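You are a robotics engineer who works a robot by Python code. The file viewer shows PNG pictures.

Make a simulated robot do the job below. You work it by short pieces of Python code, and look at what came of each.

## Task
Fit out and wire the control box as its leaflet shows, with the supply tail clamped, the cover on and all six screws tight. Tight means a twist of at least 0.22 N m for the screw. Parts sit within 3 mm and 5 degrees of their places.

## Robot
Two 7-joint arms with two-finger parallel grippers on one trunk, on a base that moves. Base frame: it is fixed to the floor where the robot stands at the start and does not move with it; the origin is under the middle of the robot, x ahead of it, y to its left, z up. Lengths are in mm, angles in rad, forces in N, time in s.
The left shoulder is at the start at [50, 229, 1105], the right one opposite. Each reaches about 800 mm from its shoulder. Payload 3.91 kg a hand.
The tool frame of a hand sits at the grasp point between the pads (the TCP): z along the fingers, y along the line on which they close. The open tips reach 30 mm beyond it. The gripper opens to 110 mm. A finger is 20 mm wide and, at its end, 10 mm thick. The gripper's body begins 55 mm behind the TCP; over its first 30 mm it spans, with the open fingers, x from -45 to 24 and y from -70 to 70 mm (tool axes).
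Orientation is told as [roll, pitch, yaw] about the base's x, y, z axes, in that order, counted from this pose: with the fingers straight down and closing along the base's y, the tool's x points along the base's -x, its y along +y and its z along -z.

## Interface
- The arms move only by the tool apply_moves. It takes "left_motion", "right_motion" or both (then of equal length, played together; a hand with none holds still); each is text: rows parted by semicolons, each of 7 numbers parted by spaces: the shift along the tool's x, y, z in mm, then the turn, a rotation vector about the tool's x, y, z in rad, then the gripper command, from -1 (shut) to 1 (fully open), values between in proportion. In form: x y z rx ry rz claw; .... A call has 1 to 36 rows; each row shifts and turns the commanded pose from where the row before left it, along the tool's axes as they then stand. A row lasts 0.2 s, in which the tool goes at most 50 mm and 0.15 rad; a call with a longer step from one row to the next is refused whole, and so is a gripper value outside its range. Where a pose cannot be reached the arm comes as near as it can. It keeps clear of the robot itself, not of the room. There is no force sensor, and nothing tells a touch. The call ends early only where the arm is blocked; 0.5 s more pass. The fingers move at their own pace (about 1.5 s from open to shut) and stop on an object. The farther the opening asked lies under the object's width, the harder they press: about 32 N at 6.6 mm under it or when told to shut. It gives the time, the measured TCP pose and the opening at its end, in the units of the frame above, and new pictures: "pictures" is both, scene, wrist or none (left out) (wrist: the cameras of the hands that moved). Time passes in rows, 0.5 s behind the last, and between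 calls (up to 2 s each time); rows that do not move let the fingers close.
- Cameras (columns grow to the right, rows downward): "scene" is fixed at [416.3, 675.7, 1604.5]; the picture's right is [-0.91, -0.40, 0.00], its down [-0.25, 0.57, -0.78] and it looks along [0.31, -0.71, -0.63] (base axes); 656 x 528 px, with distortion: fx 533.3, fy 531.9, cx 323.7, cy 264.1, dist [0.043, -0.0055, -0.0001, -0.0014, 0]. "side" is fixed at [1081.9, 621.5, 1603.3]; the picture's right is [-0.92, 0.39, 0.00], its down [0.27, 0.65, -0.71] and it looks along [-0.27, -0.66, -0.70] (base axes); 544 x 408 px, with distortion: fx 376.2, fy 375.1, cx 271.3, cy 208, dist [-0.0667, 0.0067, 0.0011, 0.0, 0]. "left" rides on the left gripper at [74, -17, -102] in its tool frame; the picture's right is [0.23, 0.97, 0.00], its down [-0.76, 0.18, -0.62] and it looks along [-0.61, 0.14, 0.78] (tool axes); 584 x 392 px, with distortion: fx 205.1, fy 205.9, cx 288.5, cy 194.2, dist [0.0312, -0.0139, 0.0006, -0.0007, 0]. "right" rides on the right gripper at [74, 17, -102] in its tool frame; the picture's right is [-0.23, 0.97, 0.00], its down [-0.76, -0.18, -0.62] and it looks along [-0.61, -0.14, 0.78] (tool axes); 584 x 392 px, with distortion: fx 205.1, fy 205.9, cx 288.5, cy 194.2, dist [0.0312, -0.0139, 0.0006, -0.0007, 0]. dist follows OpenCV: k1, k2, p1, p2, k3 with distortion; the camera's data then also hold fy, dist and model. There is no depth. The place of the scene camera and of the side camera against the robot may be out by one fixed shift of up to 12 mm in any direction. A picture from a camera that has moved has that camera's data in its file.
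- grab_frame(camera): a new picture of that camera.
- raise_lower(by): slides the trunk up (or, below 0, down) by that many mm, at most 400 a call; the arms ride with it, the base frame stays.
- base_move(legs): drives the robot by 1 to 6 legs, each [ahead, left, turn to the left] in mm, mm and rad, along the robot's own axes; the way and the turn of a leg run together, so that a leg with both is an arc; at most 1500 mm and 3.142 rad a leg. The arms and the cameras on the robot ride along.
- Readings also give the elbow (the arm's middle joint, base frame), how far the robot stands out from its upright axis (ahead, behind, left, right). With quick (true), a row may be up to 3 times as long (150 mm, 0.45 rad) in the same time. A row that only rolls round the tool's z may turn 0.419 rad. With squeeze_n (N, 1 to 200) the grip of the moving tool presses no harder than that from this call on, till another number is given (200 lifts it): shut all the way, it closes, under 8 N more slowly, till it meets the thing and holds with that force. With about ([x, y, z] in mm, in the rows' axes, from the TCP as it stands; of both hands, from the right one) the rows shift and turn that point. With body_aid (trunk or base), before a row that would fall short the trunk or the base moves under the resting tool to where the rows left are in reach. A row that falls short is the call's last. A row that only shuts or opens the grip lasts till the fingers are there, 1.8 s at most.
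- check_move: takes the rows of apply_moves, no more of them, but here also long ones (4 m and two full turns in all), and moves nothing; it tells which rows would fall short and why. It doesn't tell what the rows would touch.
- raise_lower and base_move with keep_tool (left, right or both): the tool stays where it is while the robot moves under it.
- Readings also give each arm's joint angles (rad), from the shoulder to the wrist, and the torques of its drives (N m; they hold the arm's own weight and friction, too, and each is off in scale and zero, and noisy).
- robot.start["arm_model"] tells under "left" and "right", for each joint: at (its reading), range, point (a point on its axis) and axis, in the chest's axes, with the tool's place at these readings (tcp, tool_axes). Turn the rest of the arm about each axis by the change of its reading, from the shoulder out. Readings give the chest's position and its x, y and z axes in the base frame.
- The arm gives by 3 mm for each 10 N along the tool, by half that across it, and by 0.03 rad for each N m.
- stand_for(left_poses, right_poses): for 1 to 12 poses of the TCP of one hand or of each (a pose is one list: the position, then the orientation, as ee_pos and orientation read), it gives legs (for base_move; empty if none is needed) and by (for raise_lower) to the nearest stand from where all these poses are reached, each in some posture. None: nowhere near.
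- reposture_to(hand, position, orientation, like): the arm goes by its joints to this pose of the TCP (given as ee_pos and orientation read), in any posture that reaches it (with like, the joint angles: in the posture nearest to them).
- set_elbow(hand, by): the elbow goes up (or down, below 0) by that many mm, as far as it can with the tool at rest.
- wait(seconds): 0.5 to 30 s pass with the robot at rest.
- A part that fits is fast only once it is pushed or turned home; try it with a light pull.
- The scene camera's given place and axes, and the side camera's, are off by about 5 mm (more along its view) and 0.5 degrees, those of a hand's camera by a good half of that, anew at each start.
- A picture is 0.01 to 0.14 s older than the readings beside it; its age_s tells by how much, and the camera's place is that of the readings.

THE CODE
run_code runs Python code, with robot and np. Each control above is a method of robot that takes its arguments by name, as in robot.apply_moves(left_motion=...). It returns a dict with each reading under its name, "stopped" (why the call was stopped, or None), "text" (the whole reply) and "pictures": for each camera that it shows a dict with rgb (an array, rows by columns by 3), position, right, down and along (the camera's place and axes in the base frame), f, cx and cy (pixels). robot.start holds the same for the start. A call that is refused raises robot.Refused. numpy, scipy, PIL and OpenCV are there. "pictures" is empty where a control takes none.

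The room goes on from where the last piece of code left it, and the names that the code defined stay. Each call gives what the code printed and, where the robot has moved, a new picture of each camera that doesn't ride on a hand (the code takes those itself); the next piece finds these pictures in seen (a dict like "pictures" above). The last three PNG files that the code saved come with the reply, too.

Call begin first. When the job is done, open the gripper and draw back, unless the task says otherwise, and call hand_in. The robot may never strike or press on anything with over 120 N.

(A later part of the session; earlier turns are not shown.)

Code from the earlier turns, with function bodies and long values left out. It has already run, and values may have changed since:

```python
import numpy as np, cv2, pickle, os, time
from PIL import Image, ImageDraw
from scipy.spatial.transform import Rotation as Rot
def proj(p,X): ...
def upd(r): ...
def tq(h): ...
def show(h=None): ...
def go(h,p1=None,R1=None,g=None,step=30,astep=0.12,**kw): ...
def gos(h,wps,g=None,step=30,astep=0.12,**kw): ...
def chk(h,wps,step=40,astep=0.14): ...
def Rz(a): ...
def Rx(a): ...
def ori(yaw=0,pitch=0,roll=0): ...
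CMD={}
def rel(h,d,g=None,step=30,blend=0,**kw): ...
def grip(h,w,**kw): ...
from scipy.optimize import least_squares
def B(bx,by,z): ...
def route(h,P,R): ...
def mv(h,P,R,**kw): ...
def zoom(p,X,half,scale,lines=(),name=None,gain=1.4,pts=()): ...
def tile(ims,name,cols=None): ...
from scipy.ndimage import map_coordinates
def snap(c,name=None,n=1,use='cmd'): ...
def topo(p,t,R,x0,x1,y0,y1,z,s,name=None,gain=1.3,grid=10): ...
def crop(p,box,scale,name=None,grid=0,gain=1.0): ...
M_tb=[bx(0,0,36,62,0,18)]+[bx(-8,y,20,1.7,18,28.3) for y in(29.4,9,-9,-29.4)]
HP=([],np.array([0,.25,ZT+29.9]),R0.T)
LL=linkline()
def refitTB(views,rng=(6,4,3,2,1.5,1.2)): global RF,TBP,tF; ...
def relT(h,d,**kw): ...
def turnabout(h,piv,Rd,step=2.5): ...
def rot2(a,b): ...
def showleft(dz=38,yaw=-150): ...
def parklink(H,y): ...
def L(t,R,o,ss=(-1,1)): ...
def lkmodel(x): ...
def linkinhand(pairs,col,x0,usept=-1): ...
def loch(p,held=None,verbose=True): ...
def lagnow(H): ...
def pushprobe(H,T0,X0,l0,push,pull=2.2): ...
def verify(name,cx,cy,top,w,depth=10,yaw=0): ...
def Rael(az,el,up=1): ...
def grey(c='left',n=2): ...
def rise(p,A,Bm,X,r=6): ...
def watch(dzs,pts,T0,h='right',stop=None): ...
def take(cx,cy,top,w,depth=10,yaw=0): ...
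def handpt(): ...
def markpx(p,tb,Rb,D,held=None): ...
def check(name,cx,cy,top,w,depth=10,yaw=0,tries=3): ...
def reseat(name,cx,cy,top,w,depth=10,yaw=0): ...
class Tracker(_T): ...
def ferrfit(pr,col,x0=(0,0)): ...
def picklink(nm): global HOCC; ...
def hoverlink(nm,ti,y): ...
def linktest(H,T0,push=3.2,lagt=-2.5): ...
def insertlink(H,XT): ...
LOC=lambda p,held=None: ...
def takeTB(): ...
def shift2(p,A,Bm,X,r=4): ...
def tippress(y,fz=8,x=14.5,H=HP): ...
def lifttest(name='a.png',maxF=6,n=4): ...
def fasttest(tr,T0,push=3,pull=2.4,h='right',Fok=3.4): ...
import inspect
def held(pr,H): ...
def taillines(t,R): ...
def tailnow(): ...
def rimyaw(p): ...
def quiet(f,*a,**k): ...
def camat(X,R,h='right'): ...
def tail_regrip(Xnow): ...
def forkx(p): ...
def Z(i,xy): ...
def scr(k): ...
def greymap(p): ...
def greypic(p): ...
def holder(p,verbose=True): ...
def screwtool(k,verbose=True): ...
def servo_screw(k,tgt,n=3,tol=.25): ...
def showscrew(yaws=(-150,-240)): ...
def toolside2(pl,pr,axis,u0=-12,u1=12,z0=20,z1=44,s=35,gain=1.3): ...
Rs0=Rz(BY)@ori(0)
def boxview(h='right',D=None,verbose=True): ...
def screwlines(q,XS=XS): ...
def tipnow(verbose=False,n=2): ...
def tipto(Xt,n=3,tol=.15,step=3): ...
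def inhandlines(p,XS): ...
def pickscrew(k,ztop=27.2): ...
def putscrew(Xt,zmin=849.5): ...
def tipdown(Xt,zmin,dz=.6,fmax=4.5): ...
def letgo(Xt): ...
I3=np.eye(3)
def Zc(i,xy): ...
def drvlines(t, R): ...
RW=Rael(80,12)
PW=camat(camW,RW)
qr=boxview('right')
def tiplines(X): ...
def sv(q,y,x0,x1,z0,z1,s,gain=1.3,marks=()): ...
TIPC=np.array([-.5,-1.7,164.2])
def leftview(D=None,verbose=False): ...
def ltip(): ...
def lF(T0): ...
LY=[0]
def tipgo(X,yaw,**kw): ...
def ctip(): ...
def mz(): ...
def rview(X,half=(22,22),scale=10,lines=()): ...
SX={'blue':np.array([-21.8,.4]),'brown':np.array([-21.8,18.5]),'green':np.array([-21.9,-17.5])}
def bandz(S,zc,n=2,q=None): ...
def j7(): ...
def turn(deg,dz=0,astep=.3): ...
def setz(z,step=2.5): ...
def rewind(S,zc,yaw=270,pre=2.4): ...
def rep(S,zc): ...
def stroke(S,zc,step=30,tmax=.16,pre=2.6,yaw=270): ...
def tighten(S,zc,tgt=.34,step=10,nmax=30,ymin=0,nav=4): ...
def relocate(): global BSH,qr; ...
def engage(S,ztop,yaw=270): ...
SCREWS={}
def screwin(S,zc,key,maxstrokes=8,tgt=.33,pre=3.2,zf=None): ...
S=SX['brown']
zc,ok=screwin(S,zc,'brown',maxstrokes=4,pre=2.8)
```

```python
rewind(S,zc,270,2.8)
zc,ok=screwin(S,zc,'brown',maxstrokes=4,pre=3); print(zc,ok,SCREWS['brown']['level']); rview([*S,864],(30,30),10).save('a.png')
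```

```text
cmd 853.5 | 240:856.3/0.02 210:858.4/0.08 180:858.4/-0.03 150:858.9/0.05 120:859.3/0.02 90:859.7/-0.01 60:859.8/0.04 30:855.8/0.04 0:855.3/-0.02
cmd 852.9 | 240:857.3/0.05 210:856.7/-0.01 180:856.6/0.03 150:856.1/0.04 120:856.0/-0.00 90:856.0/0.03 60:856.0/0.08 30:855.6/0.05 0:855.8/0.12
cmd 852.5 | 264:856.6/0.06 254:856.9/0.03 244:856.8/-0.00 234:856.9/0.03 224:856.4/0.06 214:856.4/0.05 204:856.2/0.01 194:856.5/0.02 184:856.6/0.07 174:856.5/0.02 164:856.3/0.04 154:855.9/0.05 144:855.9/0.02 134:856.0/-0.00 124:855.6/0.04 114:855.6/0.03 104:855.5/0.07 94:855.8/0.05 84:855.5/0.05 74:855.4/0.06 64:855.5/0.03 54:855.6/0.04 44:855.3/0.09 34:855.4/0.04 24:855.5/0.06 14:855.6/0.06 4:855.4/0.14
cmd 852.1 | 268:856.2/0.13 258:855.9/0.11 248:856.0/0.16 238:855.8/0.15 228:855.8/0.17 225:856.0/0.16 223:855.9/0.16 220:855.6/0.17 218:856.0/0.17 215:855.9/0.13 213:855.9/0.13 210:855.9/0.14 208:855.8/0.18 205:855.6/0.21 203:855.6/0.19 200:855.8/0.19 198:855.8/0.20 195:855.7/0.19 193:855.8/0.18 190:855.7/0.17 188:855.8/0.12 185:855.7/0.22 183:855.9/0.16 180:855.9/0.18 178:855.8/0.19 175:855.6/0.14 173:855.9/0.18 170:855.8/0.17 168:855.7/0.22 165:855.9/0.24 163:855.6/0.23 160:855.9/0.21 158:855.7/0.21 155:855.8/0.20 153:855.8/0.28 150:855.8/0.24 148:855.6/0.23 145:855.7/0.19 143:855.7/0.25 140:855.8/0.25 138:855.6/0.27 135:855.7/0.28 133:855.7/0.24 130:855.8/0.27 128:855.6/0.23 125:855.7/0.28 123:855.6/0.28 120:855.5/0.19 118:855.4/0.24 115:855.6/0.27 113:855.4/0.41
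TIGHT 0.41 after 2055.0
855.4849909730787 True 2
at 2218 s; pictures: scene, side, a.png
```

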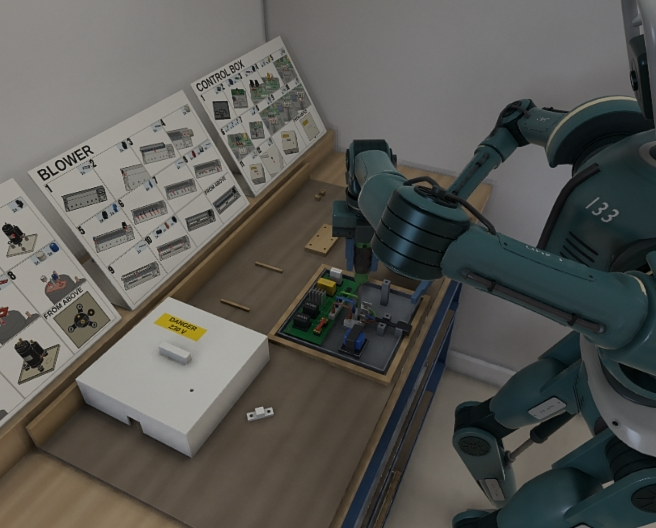

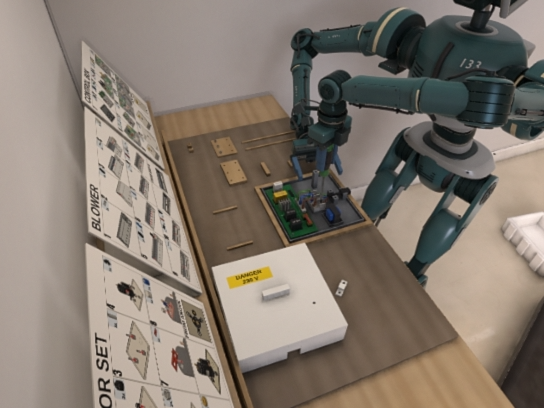

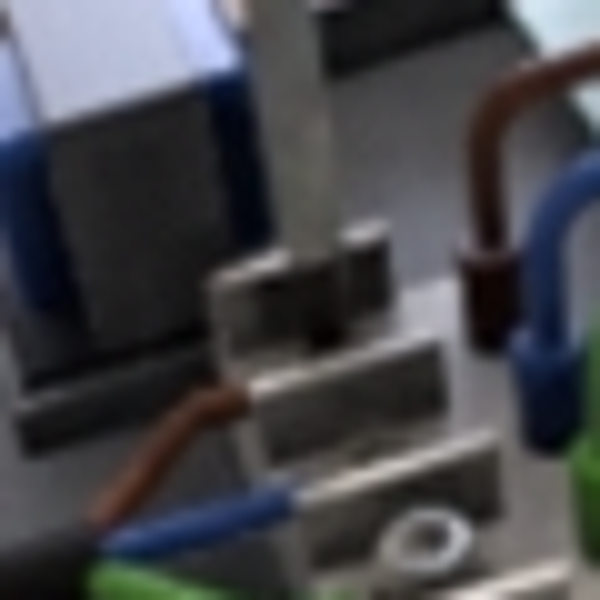

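```python
def unwind(z):
    turn(-2); print('unwound: %.2f'%-j7()); turn(-2); setz(z+12,3)
unwind(zc)
S=SX['green']+[.2,0]; zc=engage(S,862.8)
```

```text
unwound: -0.00
tip z 856.36, 6.44 under the top
at 2229 s; pictures: scene, side, a.png
```

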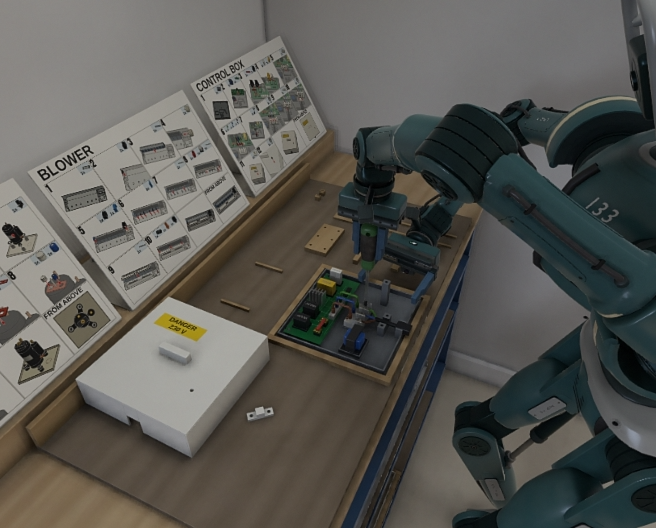

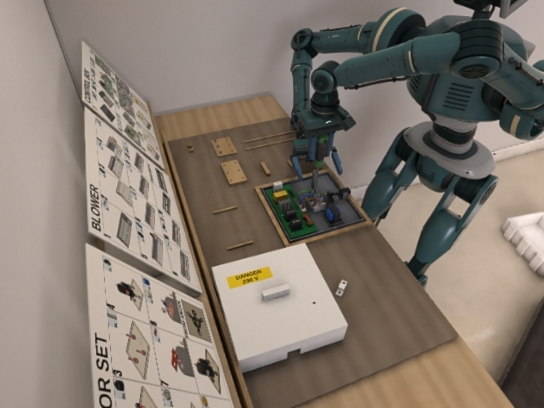

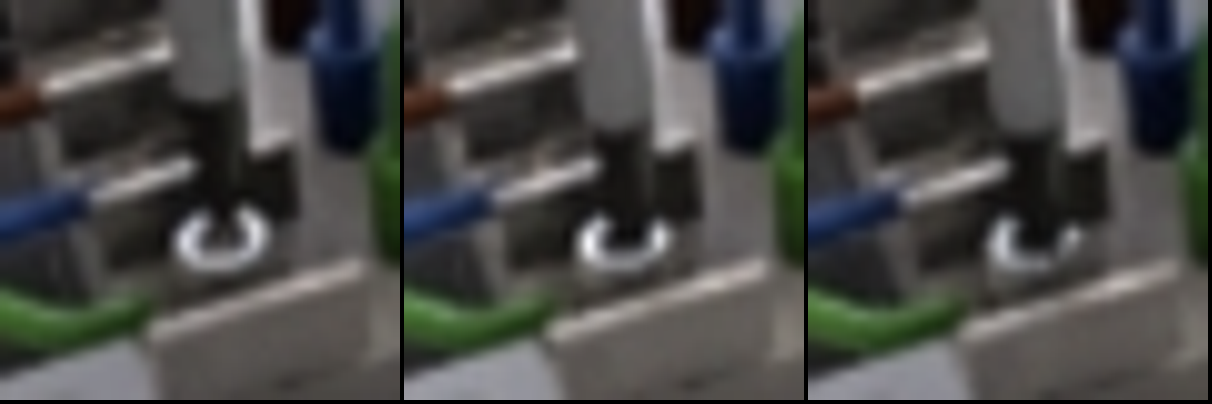

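```python
def bandz(S,zc,n=2,q=None):
    q=q or qr; G=np.mean([snap('right')['rgb'].astype(float).mean(2) for i in range(n)],0)
    u=np.r_[S-q['position'][:2],0]; u/=np.linalg.norm(u); w=np.array([-u[1],u[0],0]); zs=np.arange(zc+15.8-5,zc+15.8+6,.05)
    v=np.min([map_coordinates(G,proj(q,np.r_[S,0]-u*np.sqrt(9-s*s)+w*s+np.outer(zs,[0,0,1]))[:,::-1].T,order=1) for s in(-1.6,-.8,0,.8,1.6)],0)
    g=np.gradient(cv2.GaussianBlur(v[None],(0,0),8)[0]); i=np.argmax(g[20:-20])+20; wt=np.clip(g[i-20:i+21],0,None)**2
    return (wt*zs[i-20:i+21]).sum()/wt.sum()-15.8
zc=bandz(S,860.5); print(zc); zc=min(zc,860.5)
zc,ok=screwin(S,zc,'green',maxstrokes=3,pre=2.8); print(zc,SCREWS['green']['level']); rview([*S,864],(30,30),10).save('a.png')
```

```text
860.1486537250686
cmd 857.8 | 240:860.7/0.06 210:860.2/0.02 180:860.4/0.02 150:861.1/-0.02 120:861.4/-0.00 90:862.0/0.04 60:862.9/-0.02 30:861.6/-0.04 0:861.0/0.04
cmd 857.0 | 240:859.4/0.03 210:859.2/0.01 180:859.5/0.04 150:860.5/0.03 120:861.1/-0.04 90:861.9/0.05 60:862.7/-0.04 30:857.8/-0.00 0:857.7/0.06
cmd 854.8 | 240:860.5/-0.00 210:858.7/-0.00 180:859.1/0.01 150:858.0/-0.03 120:857.5/0.04 90:857.3/0.06 60:856.7/0.03 30:856.9/0.03 0:857.0/0.05
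857.183261701898 0
at 2266 s; pictures: scene, side, a.png
```

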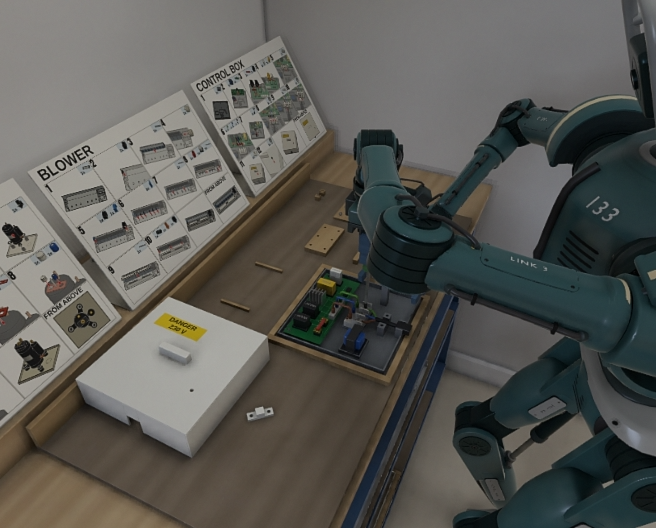

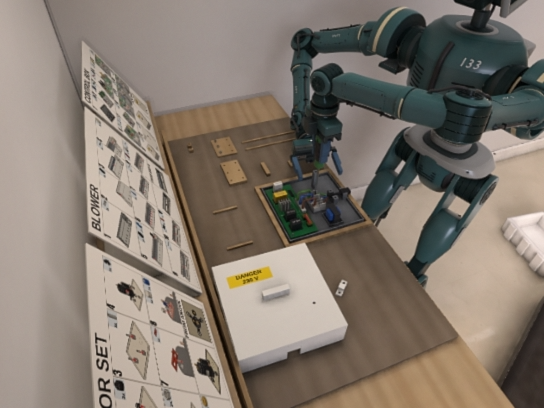

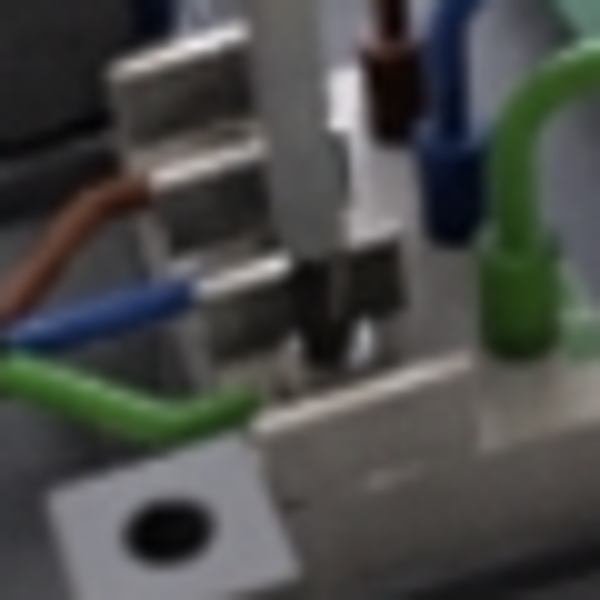

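```python
S=SX['green']+[-.1,0]
rewind(S,zc,270,3)
zc,ok=screwin(S,zc,'green',maxstrokes=6,pre=3.2); print(zc,ok,SCREWS['green']['level']); rview([*S,864],(30,30),10).save('a.png')
```

```text
cmd 853.3 | 240:860.0/0.04 210:857.5/0.01 180:857.6/0.02 150:856.9/-0.01 120:856.8/0.03 90:856.3/-0.04 60:856.0/0.03 30:856.0/0.06 0:856.0/0.04
cmd 853.0 | 240:856.9/0.03 210:856.5/0.03 180:856.5/0.05 150:856.3/0.02 120:856.0/0.04 90:856.0/0.03 60:856.1/0.03 30:856.0/0.07 0:856.0/0.04
cmd 852.9 | 240:856.1/-0.06 210:856.0/0.04 180:856.1/0.01 150:855.9/0.05 120:855.4/0.08 90:855.8/0.07 60:855.7/0.06 30:855.7/0.14 20:855.6/0.11 10:855.8/0.05 0:855.8/0.10
cmd 852.2 | 264:856.1/0.12 254:855.9/0.18 244:855.9/0.15 234:856.1/0.11 224:855.8/0.18 214:855.8/0.18 211:855.6/0.18 209:855.9/0.17 206:855.9/0.19 204:855.7/0.16 201:855.8/0.16 199:855.9/0.13 196:855.9/0.13 194:855.9/0.12 191:856.0/0.21 189:855.9/0.10 186:855.9/0.18 184:855.9/0.20 181:855.9/0.22 179:856.0/0.25 176:856.0/0.20 174:855.8/0.17 171:855.9/0.17 169:855.9/0.22 166:855.9/0.19 164:855.9/0.21 161:855.9/0.25 159:855.9/0.22 156:855.9/0.19 154:855.9/0.27 151:856.0/0.25 149:856.0/0.19 146:855.9/0.23 144:856.0/0.26 141:855.9/0.26 139:855.8/0.27 136:856.0/0.22 134:855.9/0.26 131:855.7/0.24 129:855.5/0.22 126:855.6/0.28 124:855.5/0.21 121:855.6/0.22 119:855.8/0.24 116:855.6/0.24 114:855.6/0.35 111:854.9/0.41
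TIGHT 0.41 after 1782.5
855.3362483877426 True 2
at 2337 s; pictures: scene, side, a.png
```

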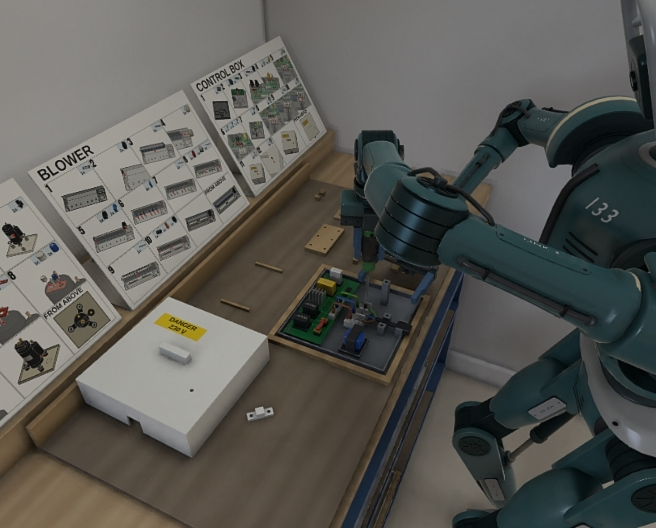

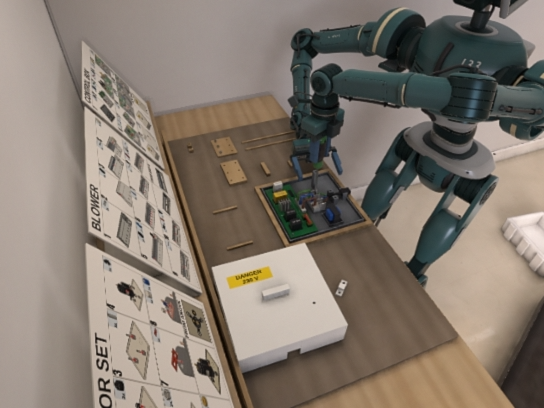

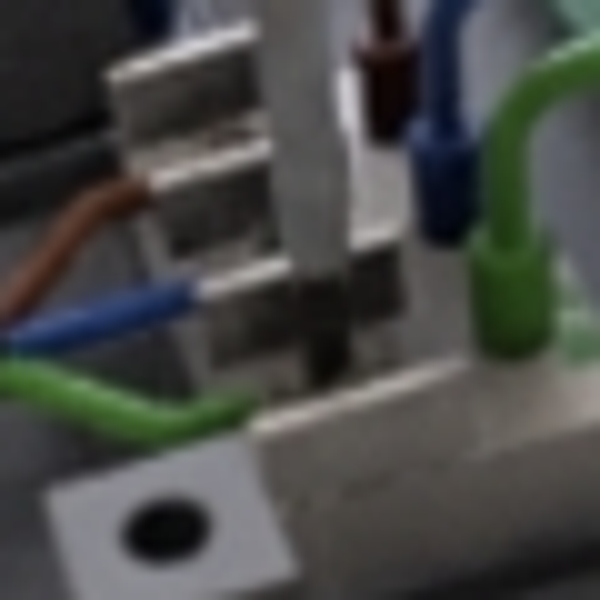

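```python
unwind(zc); c=ctip(); tipgo([c[0],c[1],960],LY[0],step=12)
mv('left',[570,310,1140],ori(60)); show('left')
go('right',PW+[0,-50,50],RW,step=12); mv('right',B(0,-120,1000),Rs0); grip('right',50); go('right',B(15,-17,925),Rs0,step=15); qa=boxview(); show('right')
G=np.mean([snap('right')['rgb'].astype(float) for i in range(3)],0); qa['rgb']=G.astype(np.uint8)
topo(qa,np.zeros(3),I3,-80,10,-40,40,859,13,gain=1.3,grid=5,name='a.png')
print(HP[1],HP[2].round(2))
```

```text
unwound: 0.04
left [570.2, 309.7, 1142.1] [0.004, -0.002, 1.045] w 32.0 q [2.04, 1.04, -1.69, 1.82, -1.27, 1.8, -1.53] elb [314.3, 449.2, 1258.9]
pnp 7 marks, shift [-2.08  1.83  1.64 -0.01 -0.03 -0.11] max res 0.3 []
right [694.1, -70.5, 927.3] [0.002, 0.006, -0.028] w 49.6 q [1.59, 0.52, -1.82, 1.7, -1.58, 1.34, -1.71] elb [626.2, -356.3, 1185.9]
[ 0.    0.25 58.9 ] [[-1.  0.  0.]
 [ 0.  1.  0.]
 [ 0.  0. -1.]]
at 2354 s; pictures: scene, side, a.png
```

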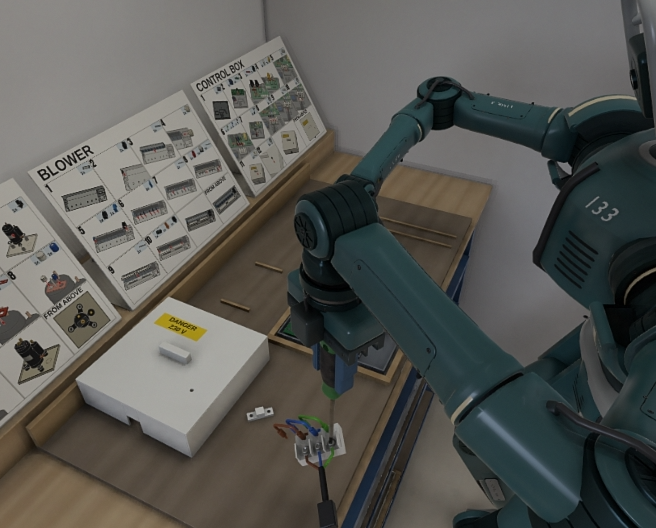

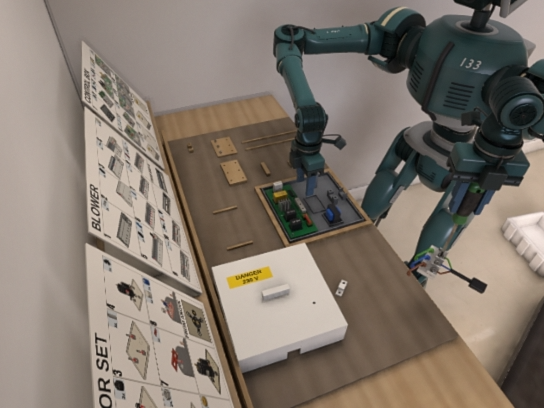

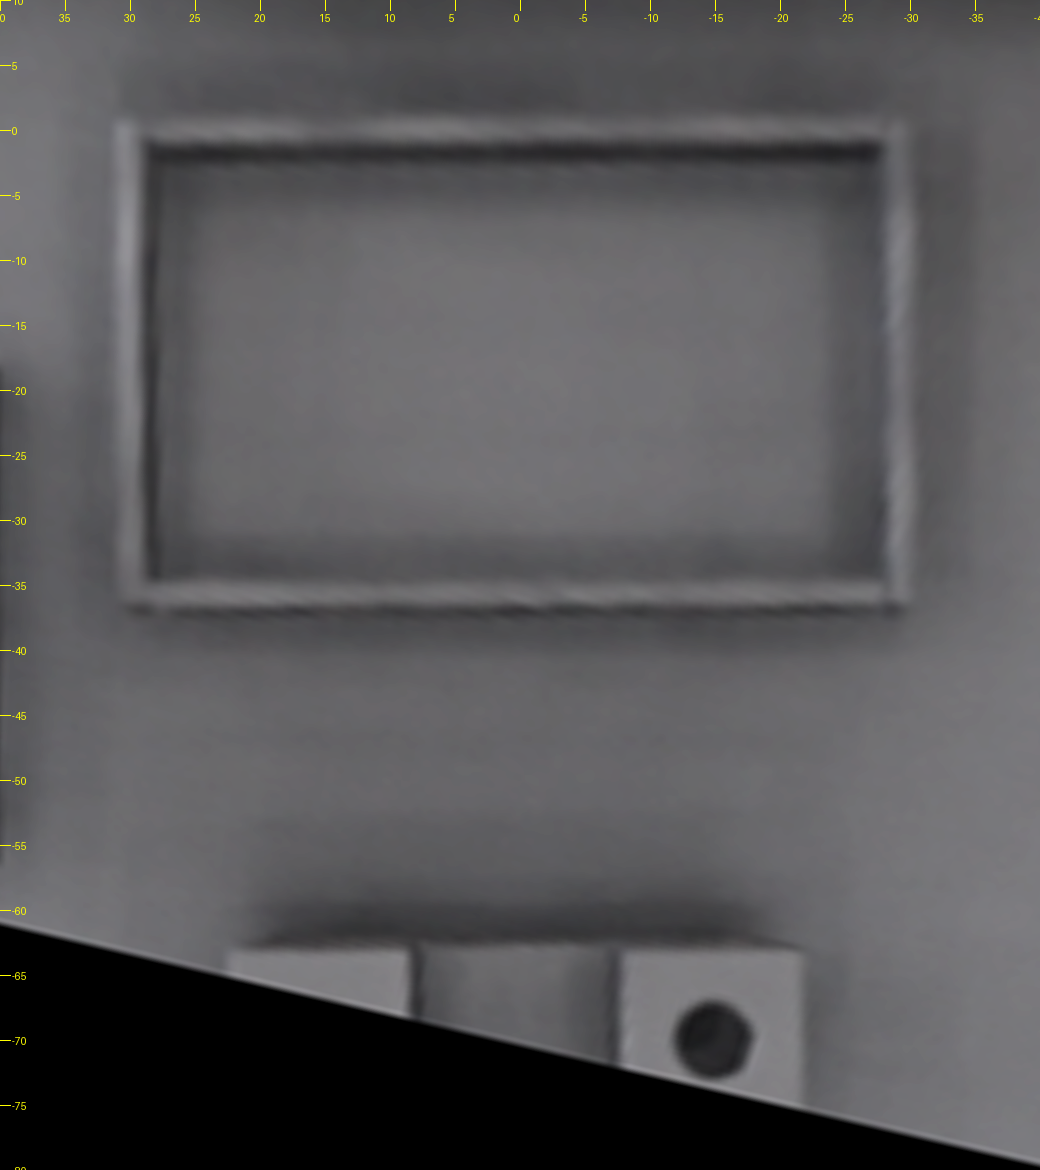

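```python
pl=snap('left'); ps=robot.grab_frame(camera='scene')['pictures']['scene']; pd_=robot.grab_frame(camera='side')['pictures']['side']
def rawcrop(p,box,s): return Image.fromarray(np.clip(p['rgb'][box[1]:box[3],box[0]:box[2]]*1.3,0,255).astype(np.uint8)).resize(((box[2]-box[0])*s,(box[3]-box[1])*s),Image.BICUBIC)
tile([rawcrop(ps,(250,370,390,528),6),rawcrop(pd_,(390,200,510,320),7)],'a.png',2)
crop(pl,(190,0,390,140),8,gain=1.3,name='b.png'); show('left')
```

```text
left [570.7, 310.5, 1142.5] [0.002, -0.002, 1.045] w 32.0 q [2.04, 1.04, -1.69, 1.82, -1.27, 1.79, -1.53] elb [312.8, 449.2, 1261.4]
at 2354 s; pictures: a.png, b.png
```

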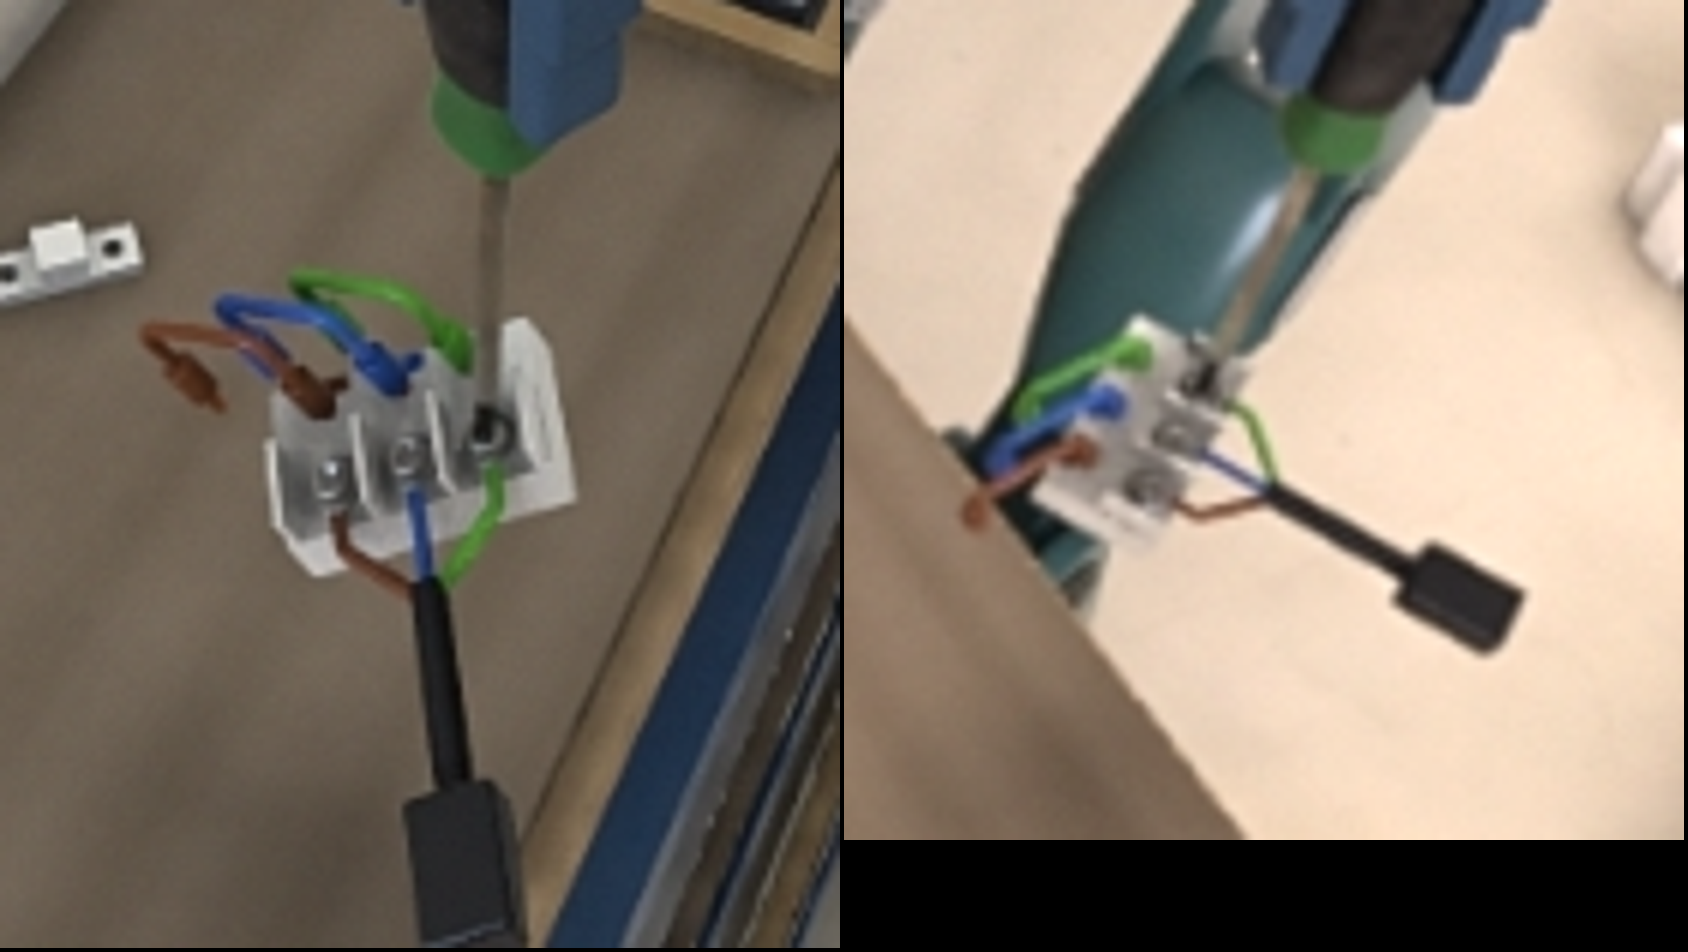

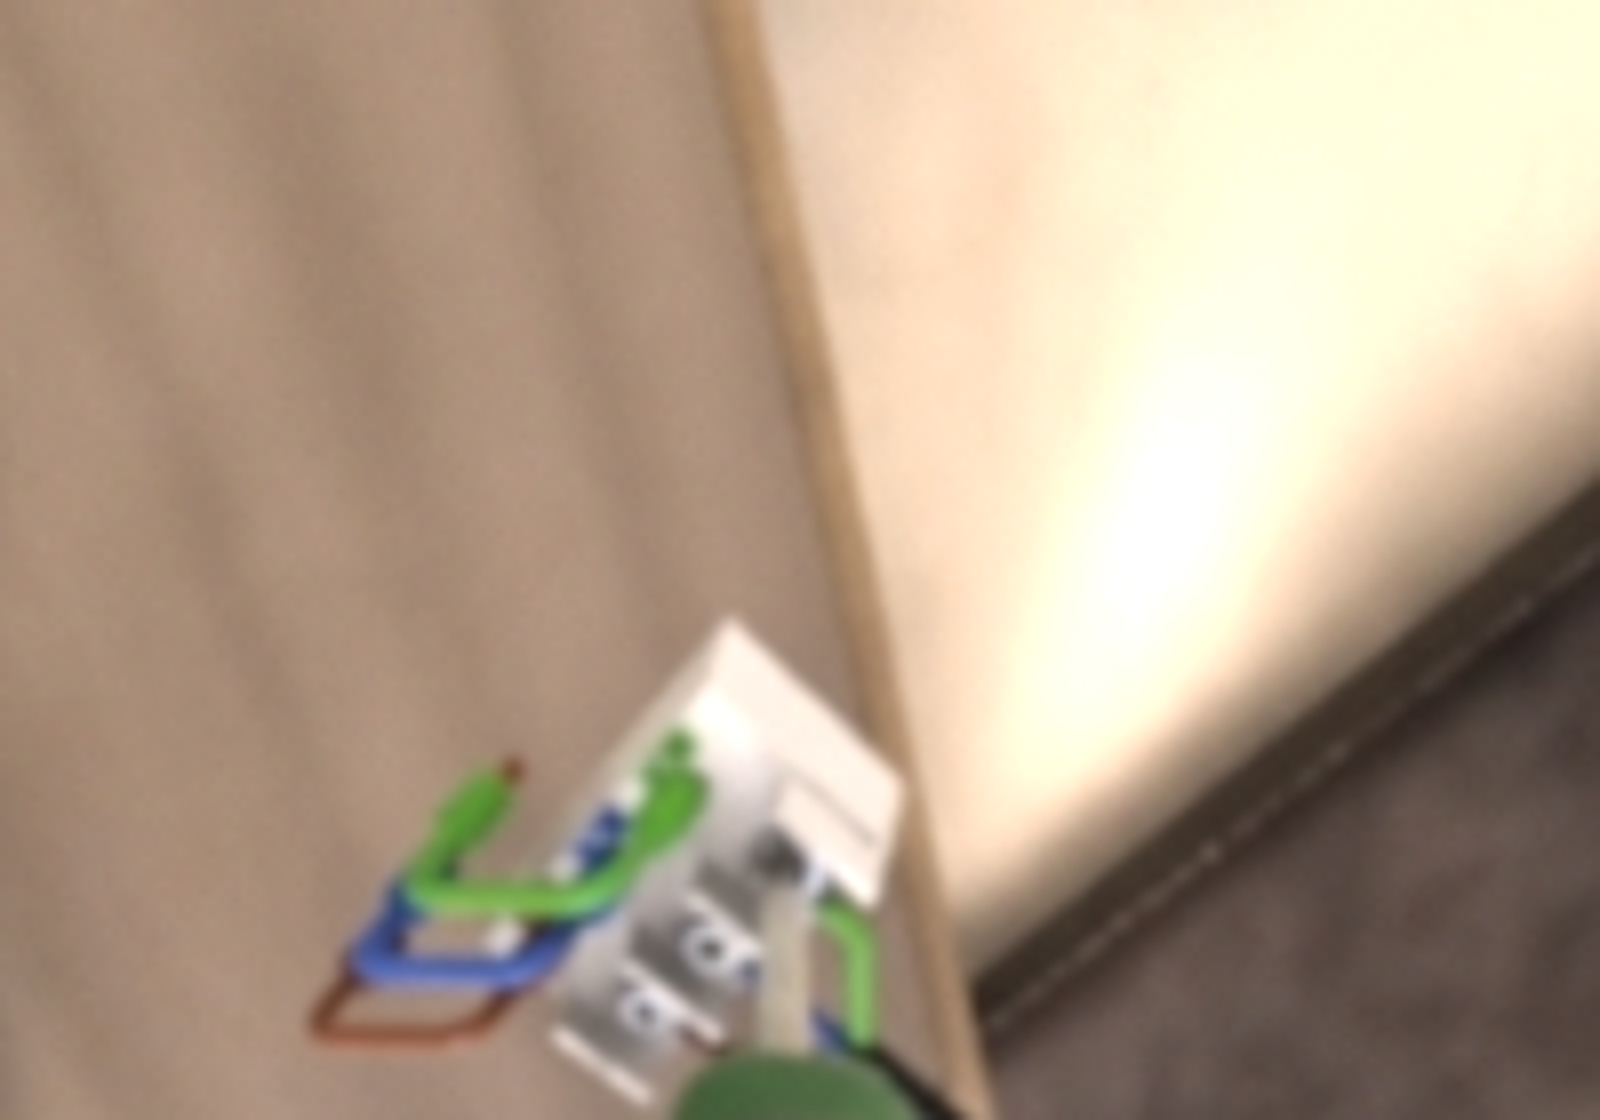

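```python
def cp(xy): return np.array([190+xy[0]/8-.5,xy[1]/8-.5])
def cs(xy): return np.array([250+xy[0]/6-.5,370+xy[1]/6-.5])
def cd(xy): return np.array([390+(xy[0]-844)/7-.5,200+xy[1]/7-.5])
obsL=[((18,-30.5,0),(730,618)),((-18,-30.5,0),(903,778)),((-18,-29.4,28.3),(873,903)),((2,-29.4,28.3),(778,815)),((-8,0,23),(707,945)),((-8,18,23),(647,1012)),((2,29.4,28.3),(555,1032)),((-18,29.4,28.3),(648,1098)),((-38,0,19.5),(868,1055))]
tipw=pl['tcp']+pl['Rt']@TIPC
def poseA(x): return x[:3],Rot.from_rotvec(x[3:]).as_matrix()
def f(x):
    t,R=poseA(x); e=[proj(pl,np.array(X,float)@R.T+t)[0]-cp(uv) for X,uv in obsL]
    return np.r_[np.ravel(e),(R@[-8,-18,20.]+t-tipw)/1.5]
R0_=Rz(-56)@Rx(-25); r=least_squares(f,np.r_[tipw-R0_@[-8,-18,20.],Rot.from_matrix(R0_).as_rotvec()]); tA,RA=poseA(r.x)
print(r.fun.round(1)); print(tA.round(1),Rot.from_matrix(RA).as_euler('xyz',degrees=True).round(1))
print(np.array(M_tb).round(1)); print(LL.min(0),LL.max(0))
KEY={'tb':[(x,y,0) for x in(-18,18) for y in(-30.5,30.5)],'grommet':[(x,y,12.8) for x in(-82.5,-110.5) for y in(-10,10)],'pins':[(47,y,8) for y in(-18,0,18)]}
for k,v in KEY.items(): print(k,(np.array(v,float)@RA.T+tA).round(0).tolist())
def asmlines(t,R):
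    L=[np.array([[-18,-30.5,z],[18,-30.5,z],[18,30.5,z],[-18,30.5,z],[-18,-30.5,z]],float) for z in(0,18)]+[np.array([[-18,y,28.3],[2,y,28.3]]) for y in(-29.4,-9,9,29.4)]
    L+=[np.array([[-82.5,-10,26],[-110.5,-10,26],[-110.5,10,26],[-82.5,10,26],[-82.5,-10,26]],float),np.array([[-38,0,19.5],[-82.5,0,19.5]])]
    L+=[np.array([[10,y,18],[10,y,46],[47,y,46],[47,y,12]],float) for y in(-18,0,18)]
    return [(l@R.T+t,(255,0,255)) for l in L]
zoom(pl,tA,(70,60),9,lines=asmlines(tA,RA),name='a.png',gain=1.1)
```

```text
[-0.   0.3  0.   0.8  0.1 -0.3 -0.5 -0.4  0.8  0.5  0.3 -0.3  0.5 -0.1  0.4  0.3 -2.1 -1.2 -0.5  0.4  0.5]
[584.7 306.8 952.9] [-20.9  -5.2 -57.9]
[[[-18.  -31.    0. ]
  [ 18.   31.   18. ]]

 [[-18.   28.6  18. ]
  [  2.   30.2  28.3]]

 [[-18.    8.2  18. ]
  [  2.    9.8  28.3]]

 [[-18.   -9.8  18. ]
  [  2.   -8.2  28.3]]

 [[-18.  -30.2  18. ]
  [  2.  -28.6  28.3]]]
[-20.5  -2.    1.5] [20.5  2.  28. ]
tb [[551.0, 308.0, 962.0], [600.0, 336.0, 940.0], [570.0, 277.0, 965.0], [619.0, 306.0, 944.0]]
grommet [[536.0, 375.0, 961.0], [552.0, 384.0, 954.0], [521.0, 399.0, 958.0], [538.0, 408.0, 951.0]]
pins [[597.0, 261.0, 971.0], [612.0, 269.0, 965.0], [626.0, 278.0, 958.0]]
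at 2354 s; pictures: a.png
```

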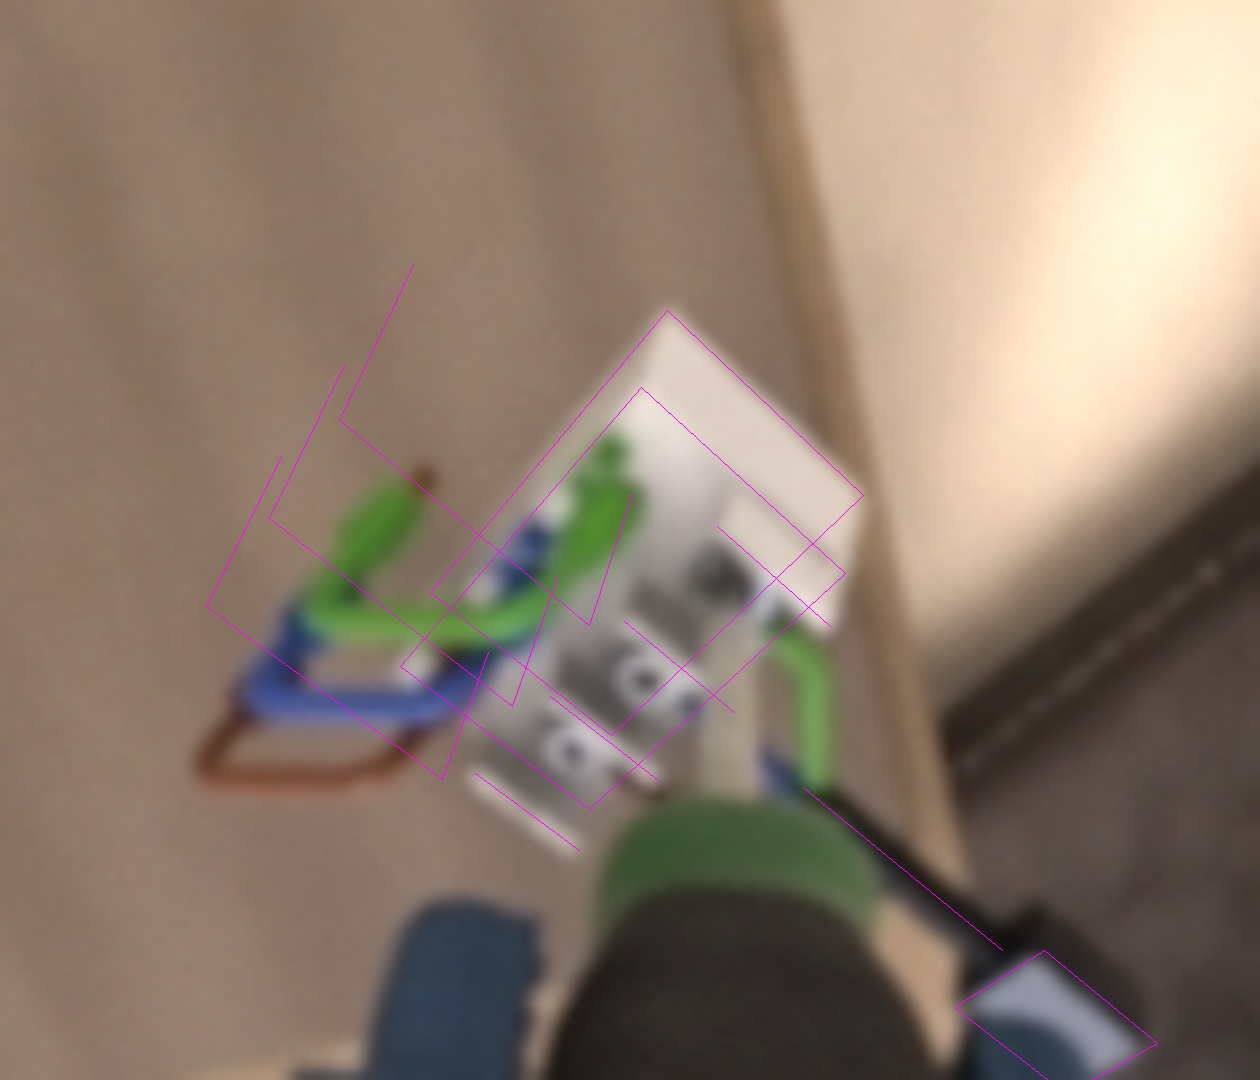

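```python
P0,R0l=CMD['left'][0].copy(),CMD['left'][1].copy()
tiA=pl['Rt'].T@(tA-pl['tcp']); RiA=pl['Rt'].T@RA
gos('left',[(P0+[55,-55,-35],R0l),(P0+[60,-140,-92],R0l)],step=7)
pl=snap('left'); tA,RA=pl['tcp']+pl['Rt']@tiA,pl['Rt']@RiA; print(tA.round(1))
zoom(pl,tA,(70,60),9,lines=asmlines(tA,RA),name='a.png',gain=1.1)
```

```text
[644.6 166.6 860. ]
at 2360 s; pictures: scene, side, a.png
```

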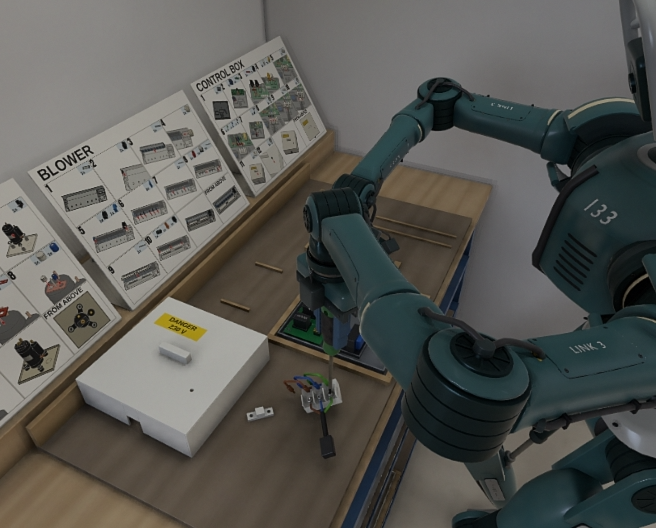

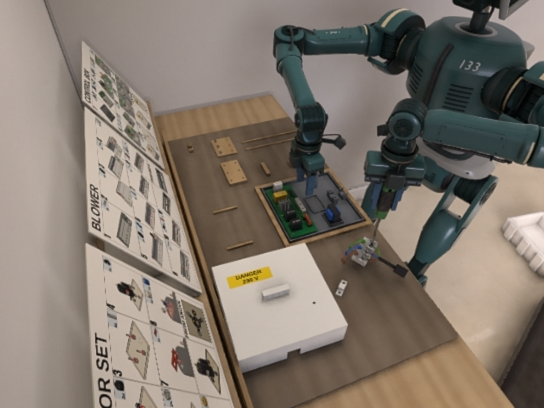

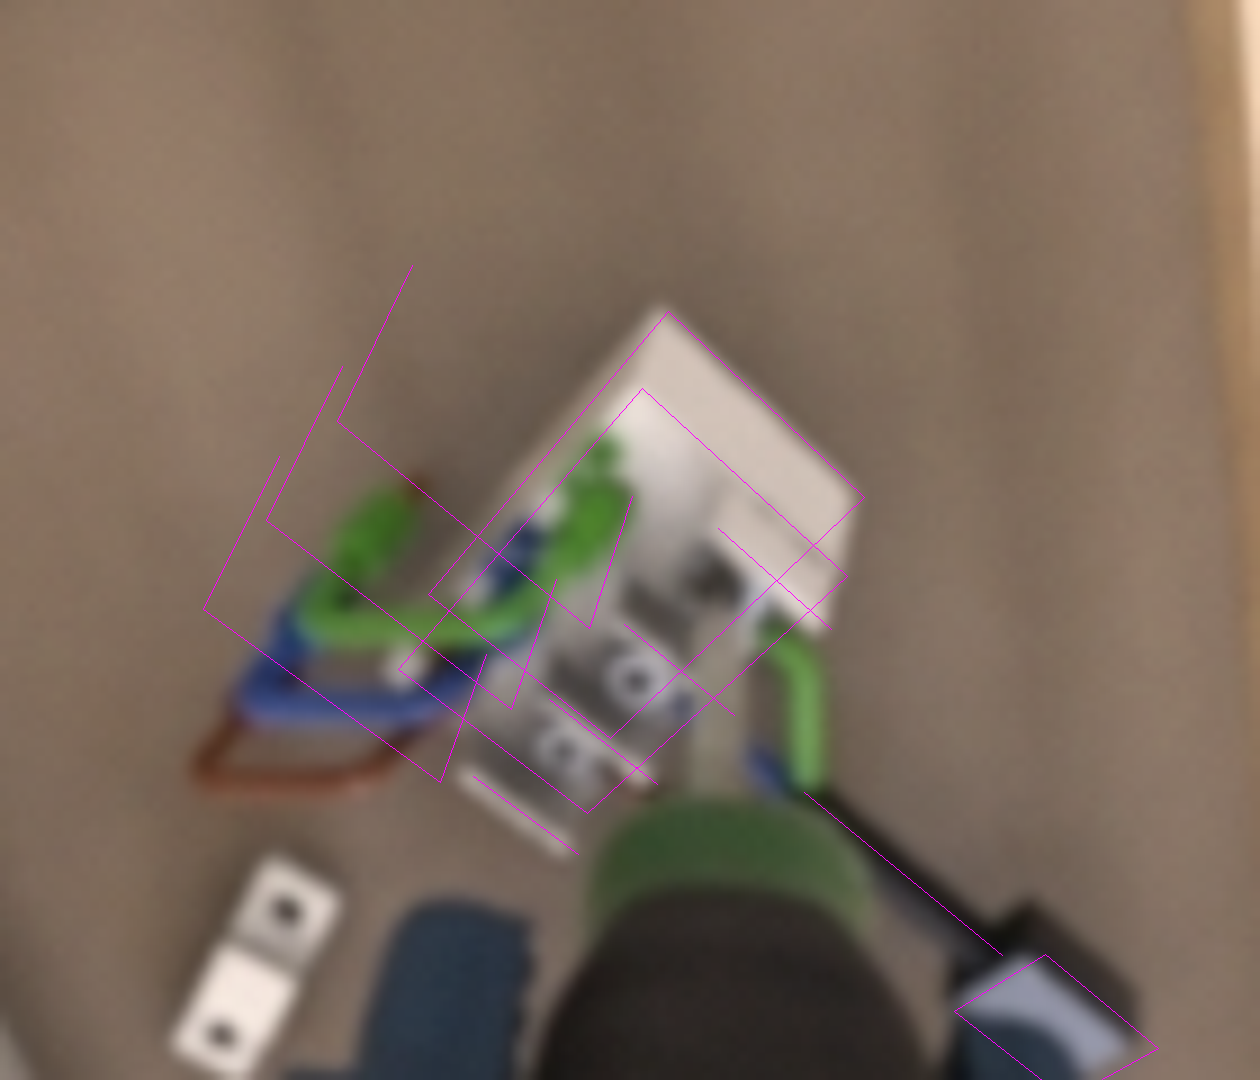

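```python
rel('right',[0,0,70],step=15); grip('right',110)
RW2=Rael(100,15); camW2=np.array([690,10,1005.]); PW2=camat(camW2,RW2); print(PW2,chk('right',route('right',PW2+[0,-60,50],RW2)))
mv('right',PW2+[0,-70,60],RW2); go('right',PW2+[0,0,20],RW2,step=12); show('right')
ims=[]
def rshot(half=(75,55),s=5,X=None):
    p=snap('right'); return zoom(p,tA+[0,0,0] if X is None else X,half,s,gain=1.3,lines=[])
XA=tA+[0,0,-5]
ims.append(rshot(X=XA))
for i in range(3):
    rel('left',[0,0,-5],step=2); ims.append(rshot(X=XA))
tile(ims,'a.png',2)
```

```text
[659.47549544  85.21396956 907.12194625] every row is in reach
right [658.3, 84.2, 927.7] [-0.004, 1.307, -1.406] w 109.7 q [0.98, 0.54, -1.41, 1.57, -0.78, 0.49, -1.4] elb [577.6, -372.6, 1033.5]
at 2371 s; pictures: scene, side, a.png
```

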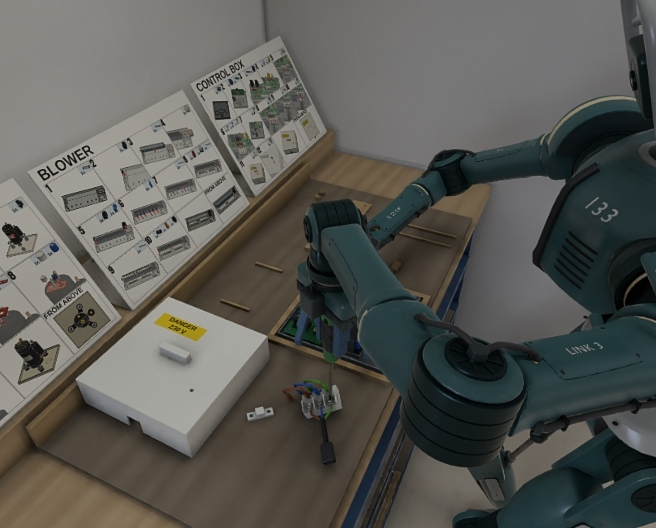

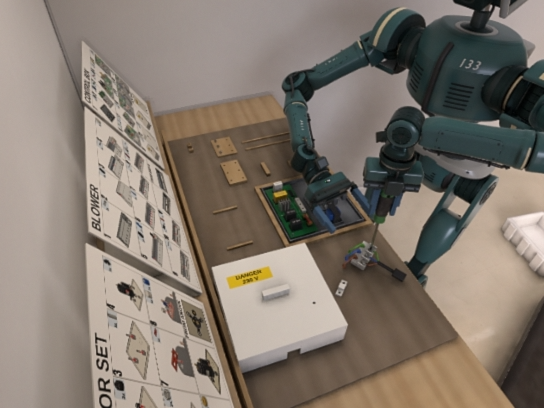

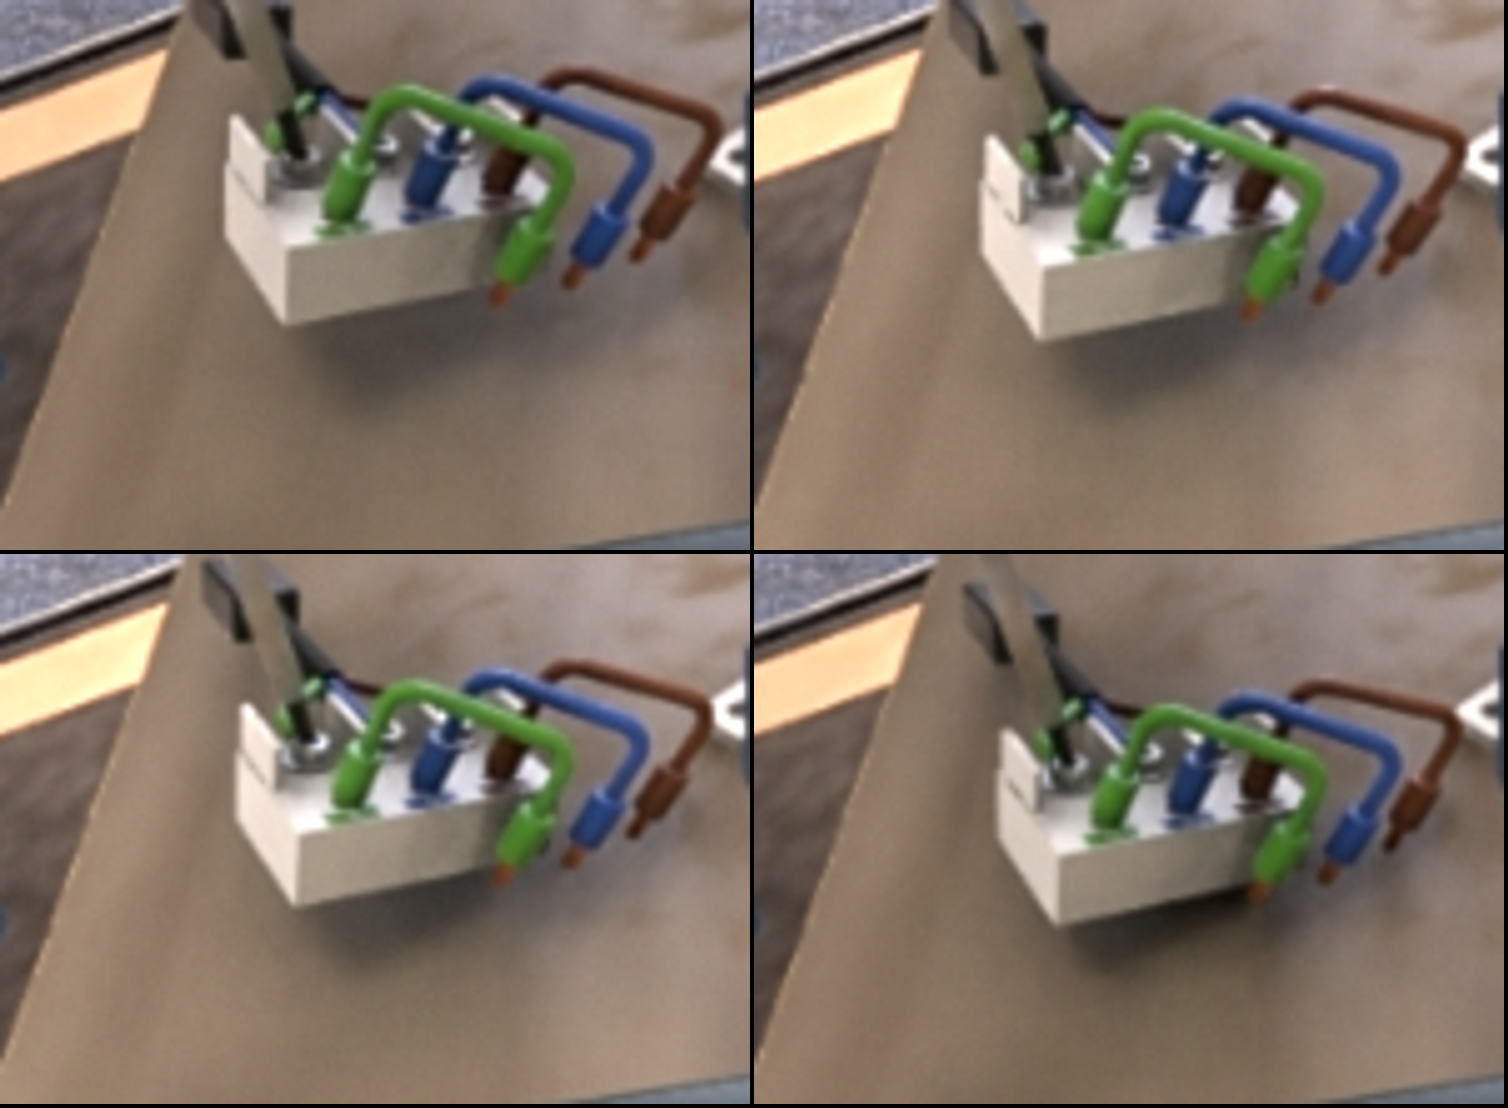

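```python
ey=np.array([.848,.53,0]); ims=[]; T0=tq('left')
for dy,dz in((-2,-2.6),(-2,-2.6),(-1.8,-2.7),(-1.7,-2.8),(-1.4,-2.9),(-1.3,-2.9)):
    rel('left',ey*dy+[0,0,dz],step=1.5); F=lF(T0); print((CMD['left'][0][2]-164.2+1.5).round(1),F.round(1)); ims.append(rshot((60,50),5,X=XA))
    if F[2]<-6: break
tile(ims,'a.png',3)
```

```text
867.8 [-3.5  1.9 -0.8]
865.2 [-2.9  1.6 -1.3]
862.5 [-1.6  1.1 -1.9]
859.7 [-0.1  0.4 -1.6]
856.8 [-3.9  1.7 -1.9]
853.9 [-3.2  2.4 -3.4]
at 2376 s; pictures: scene, side, a.png
```

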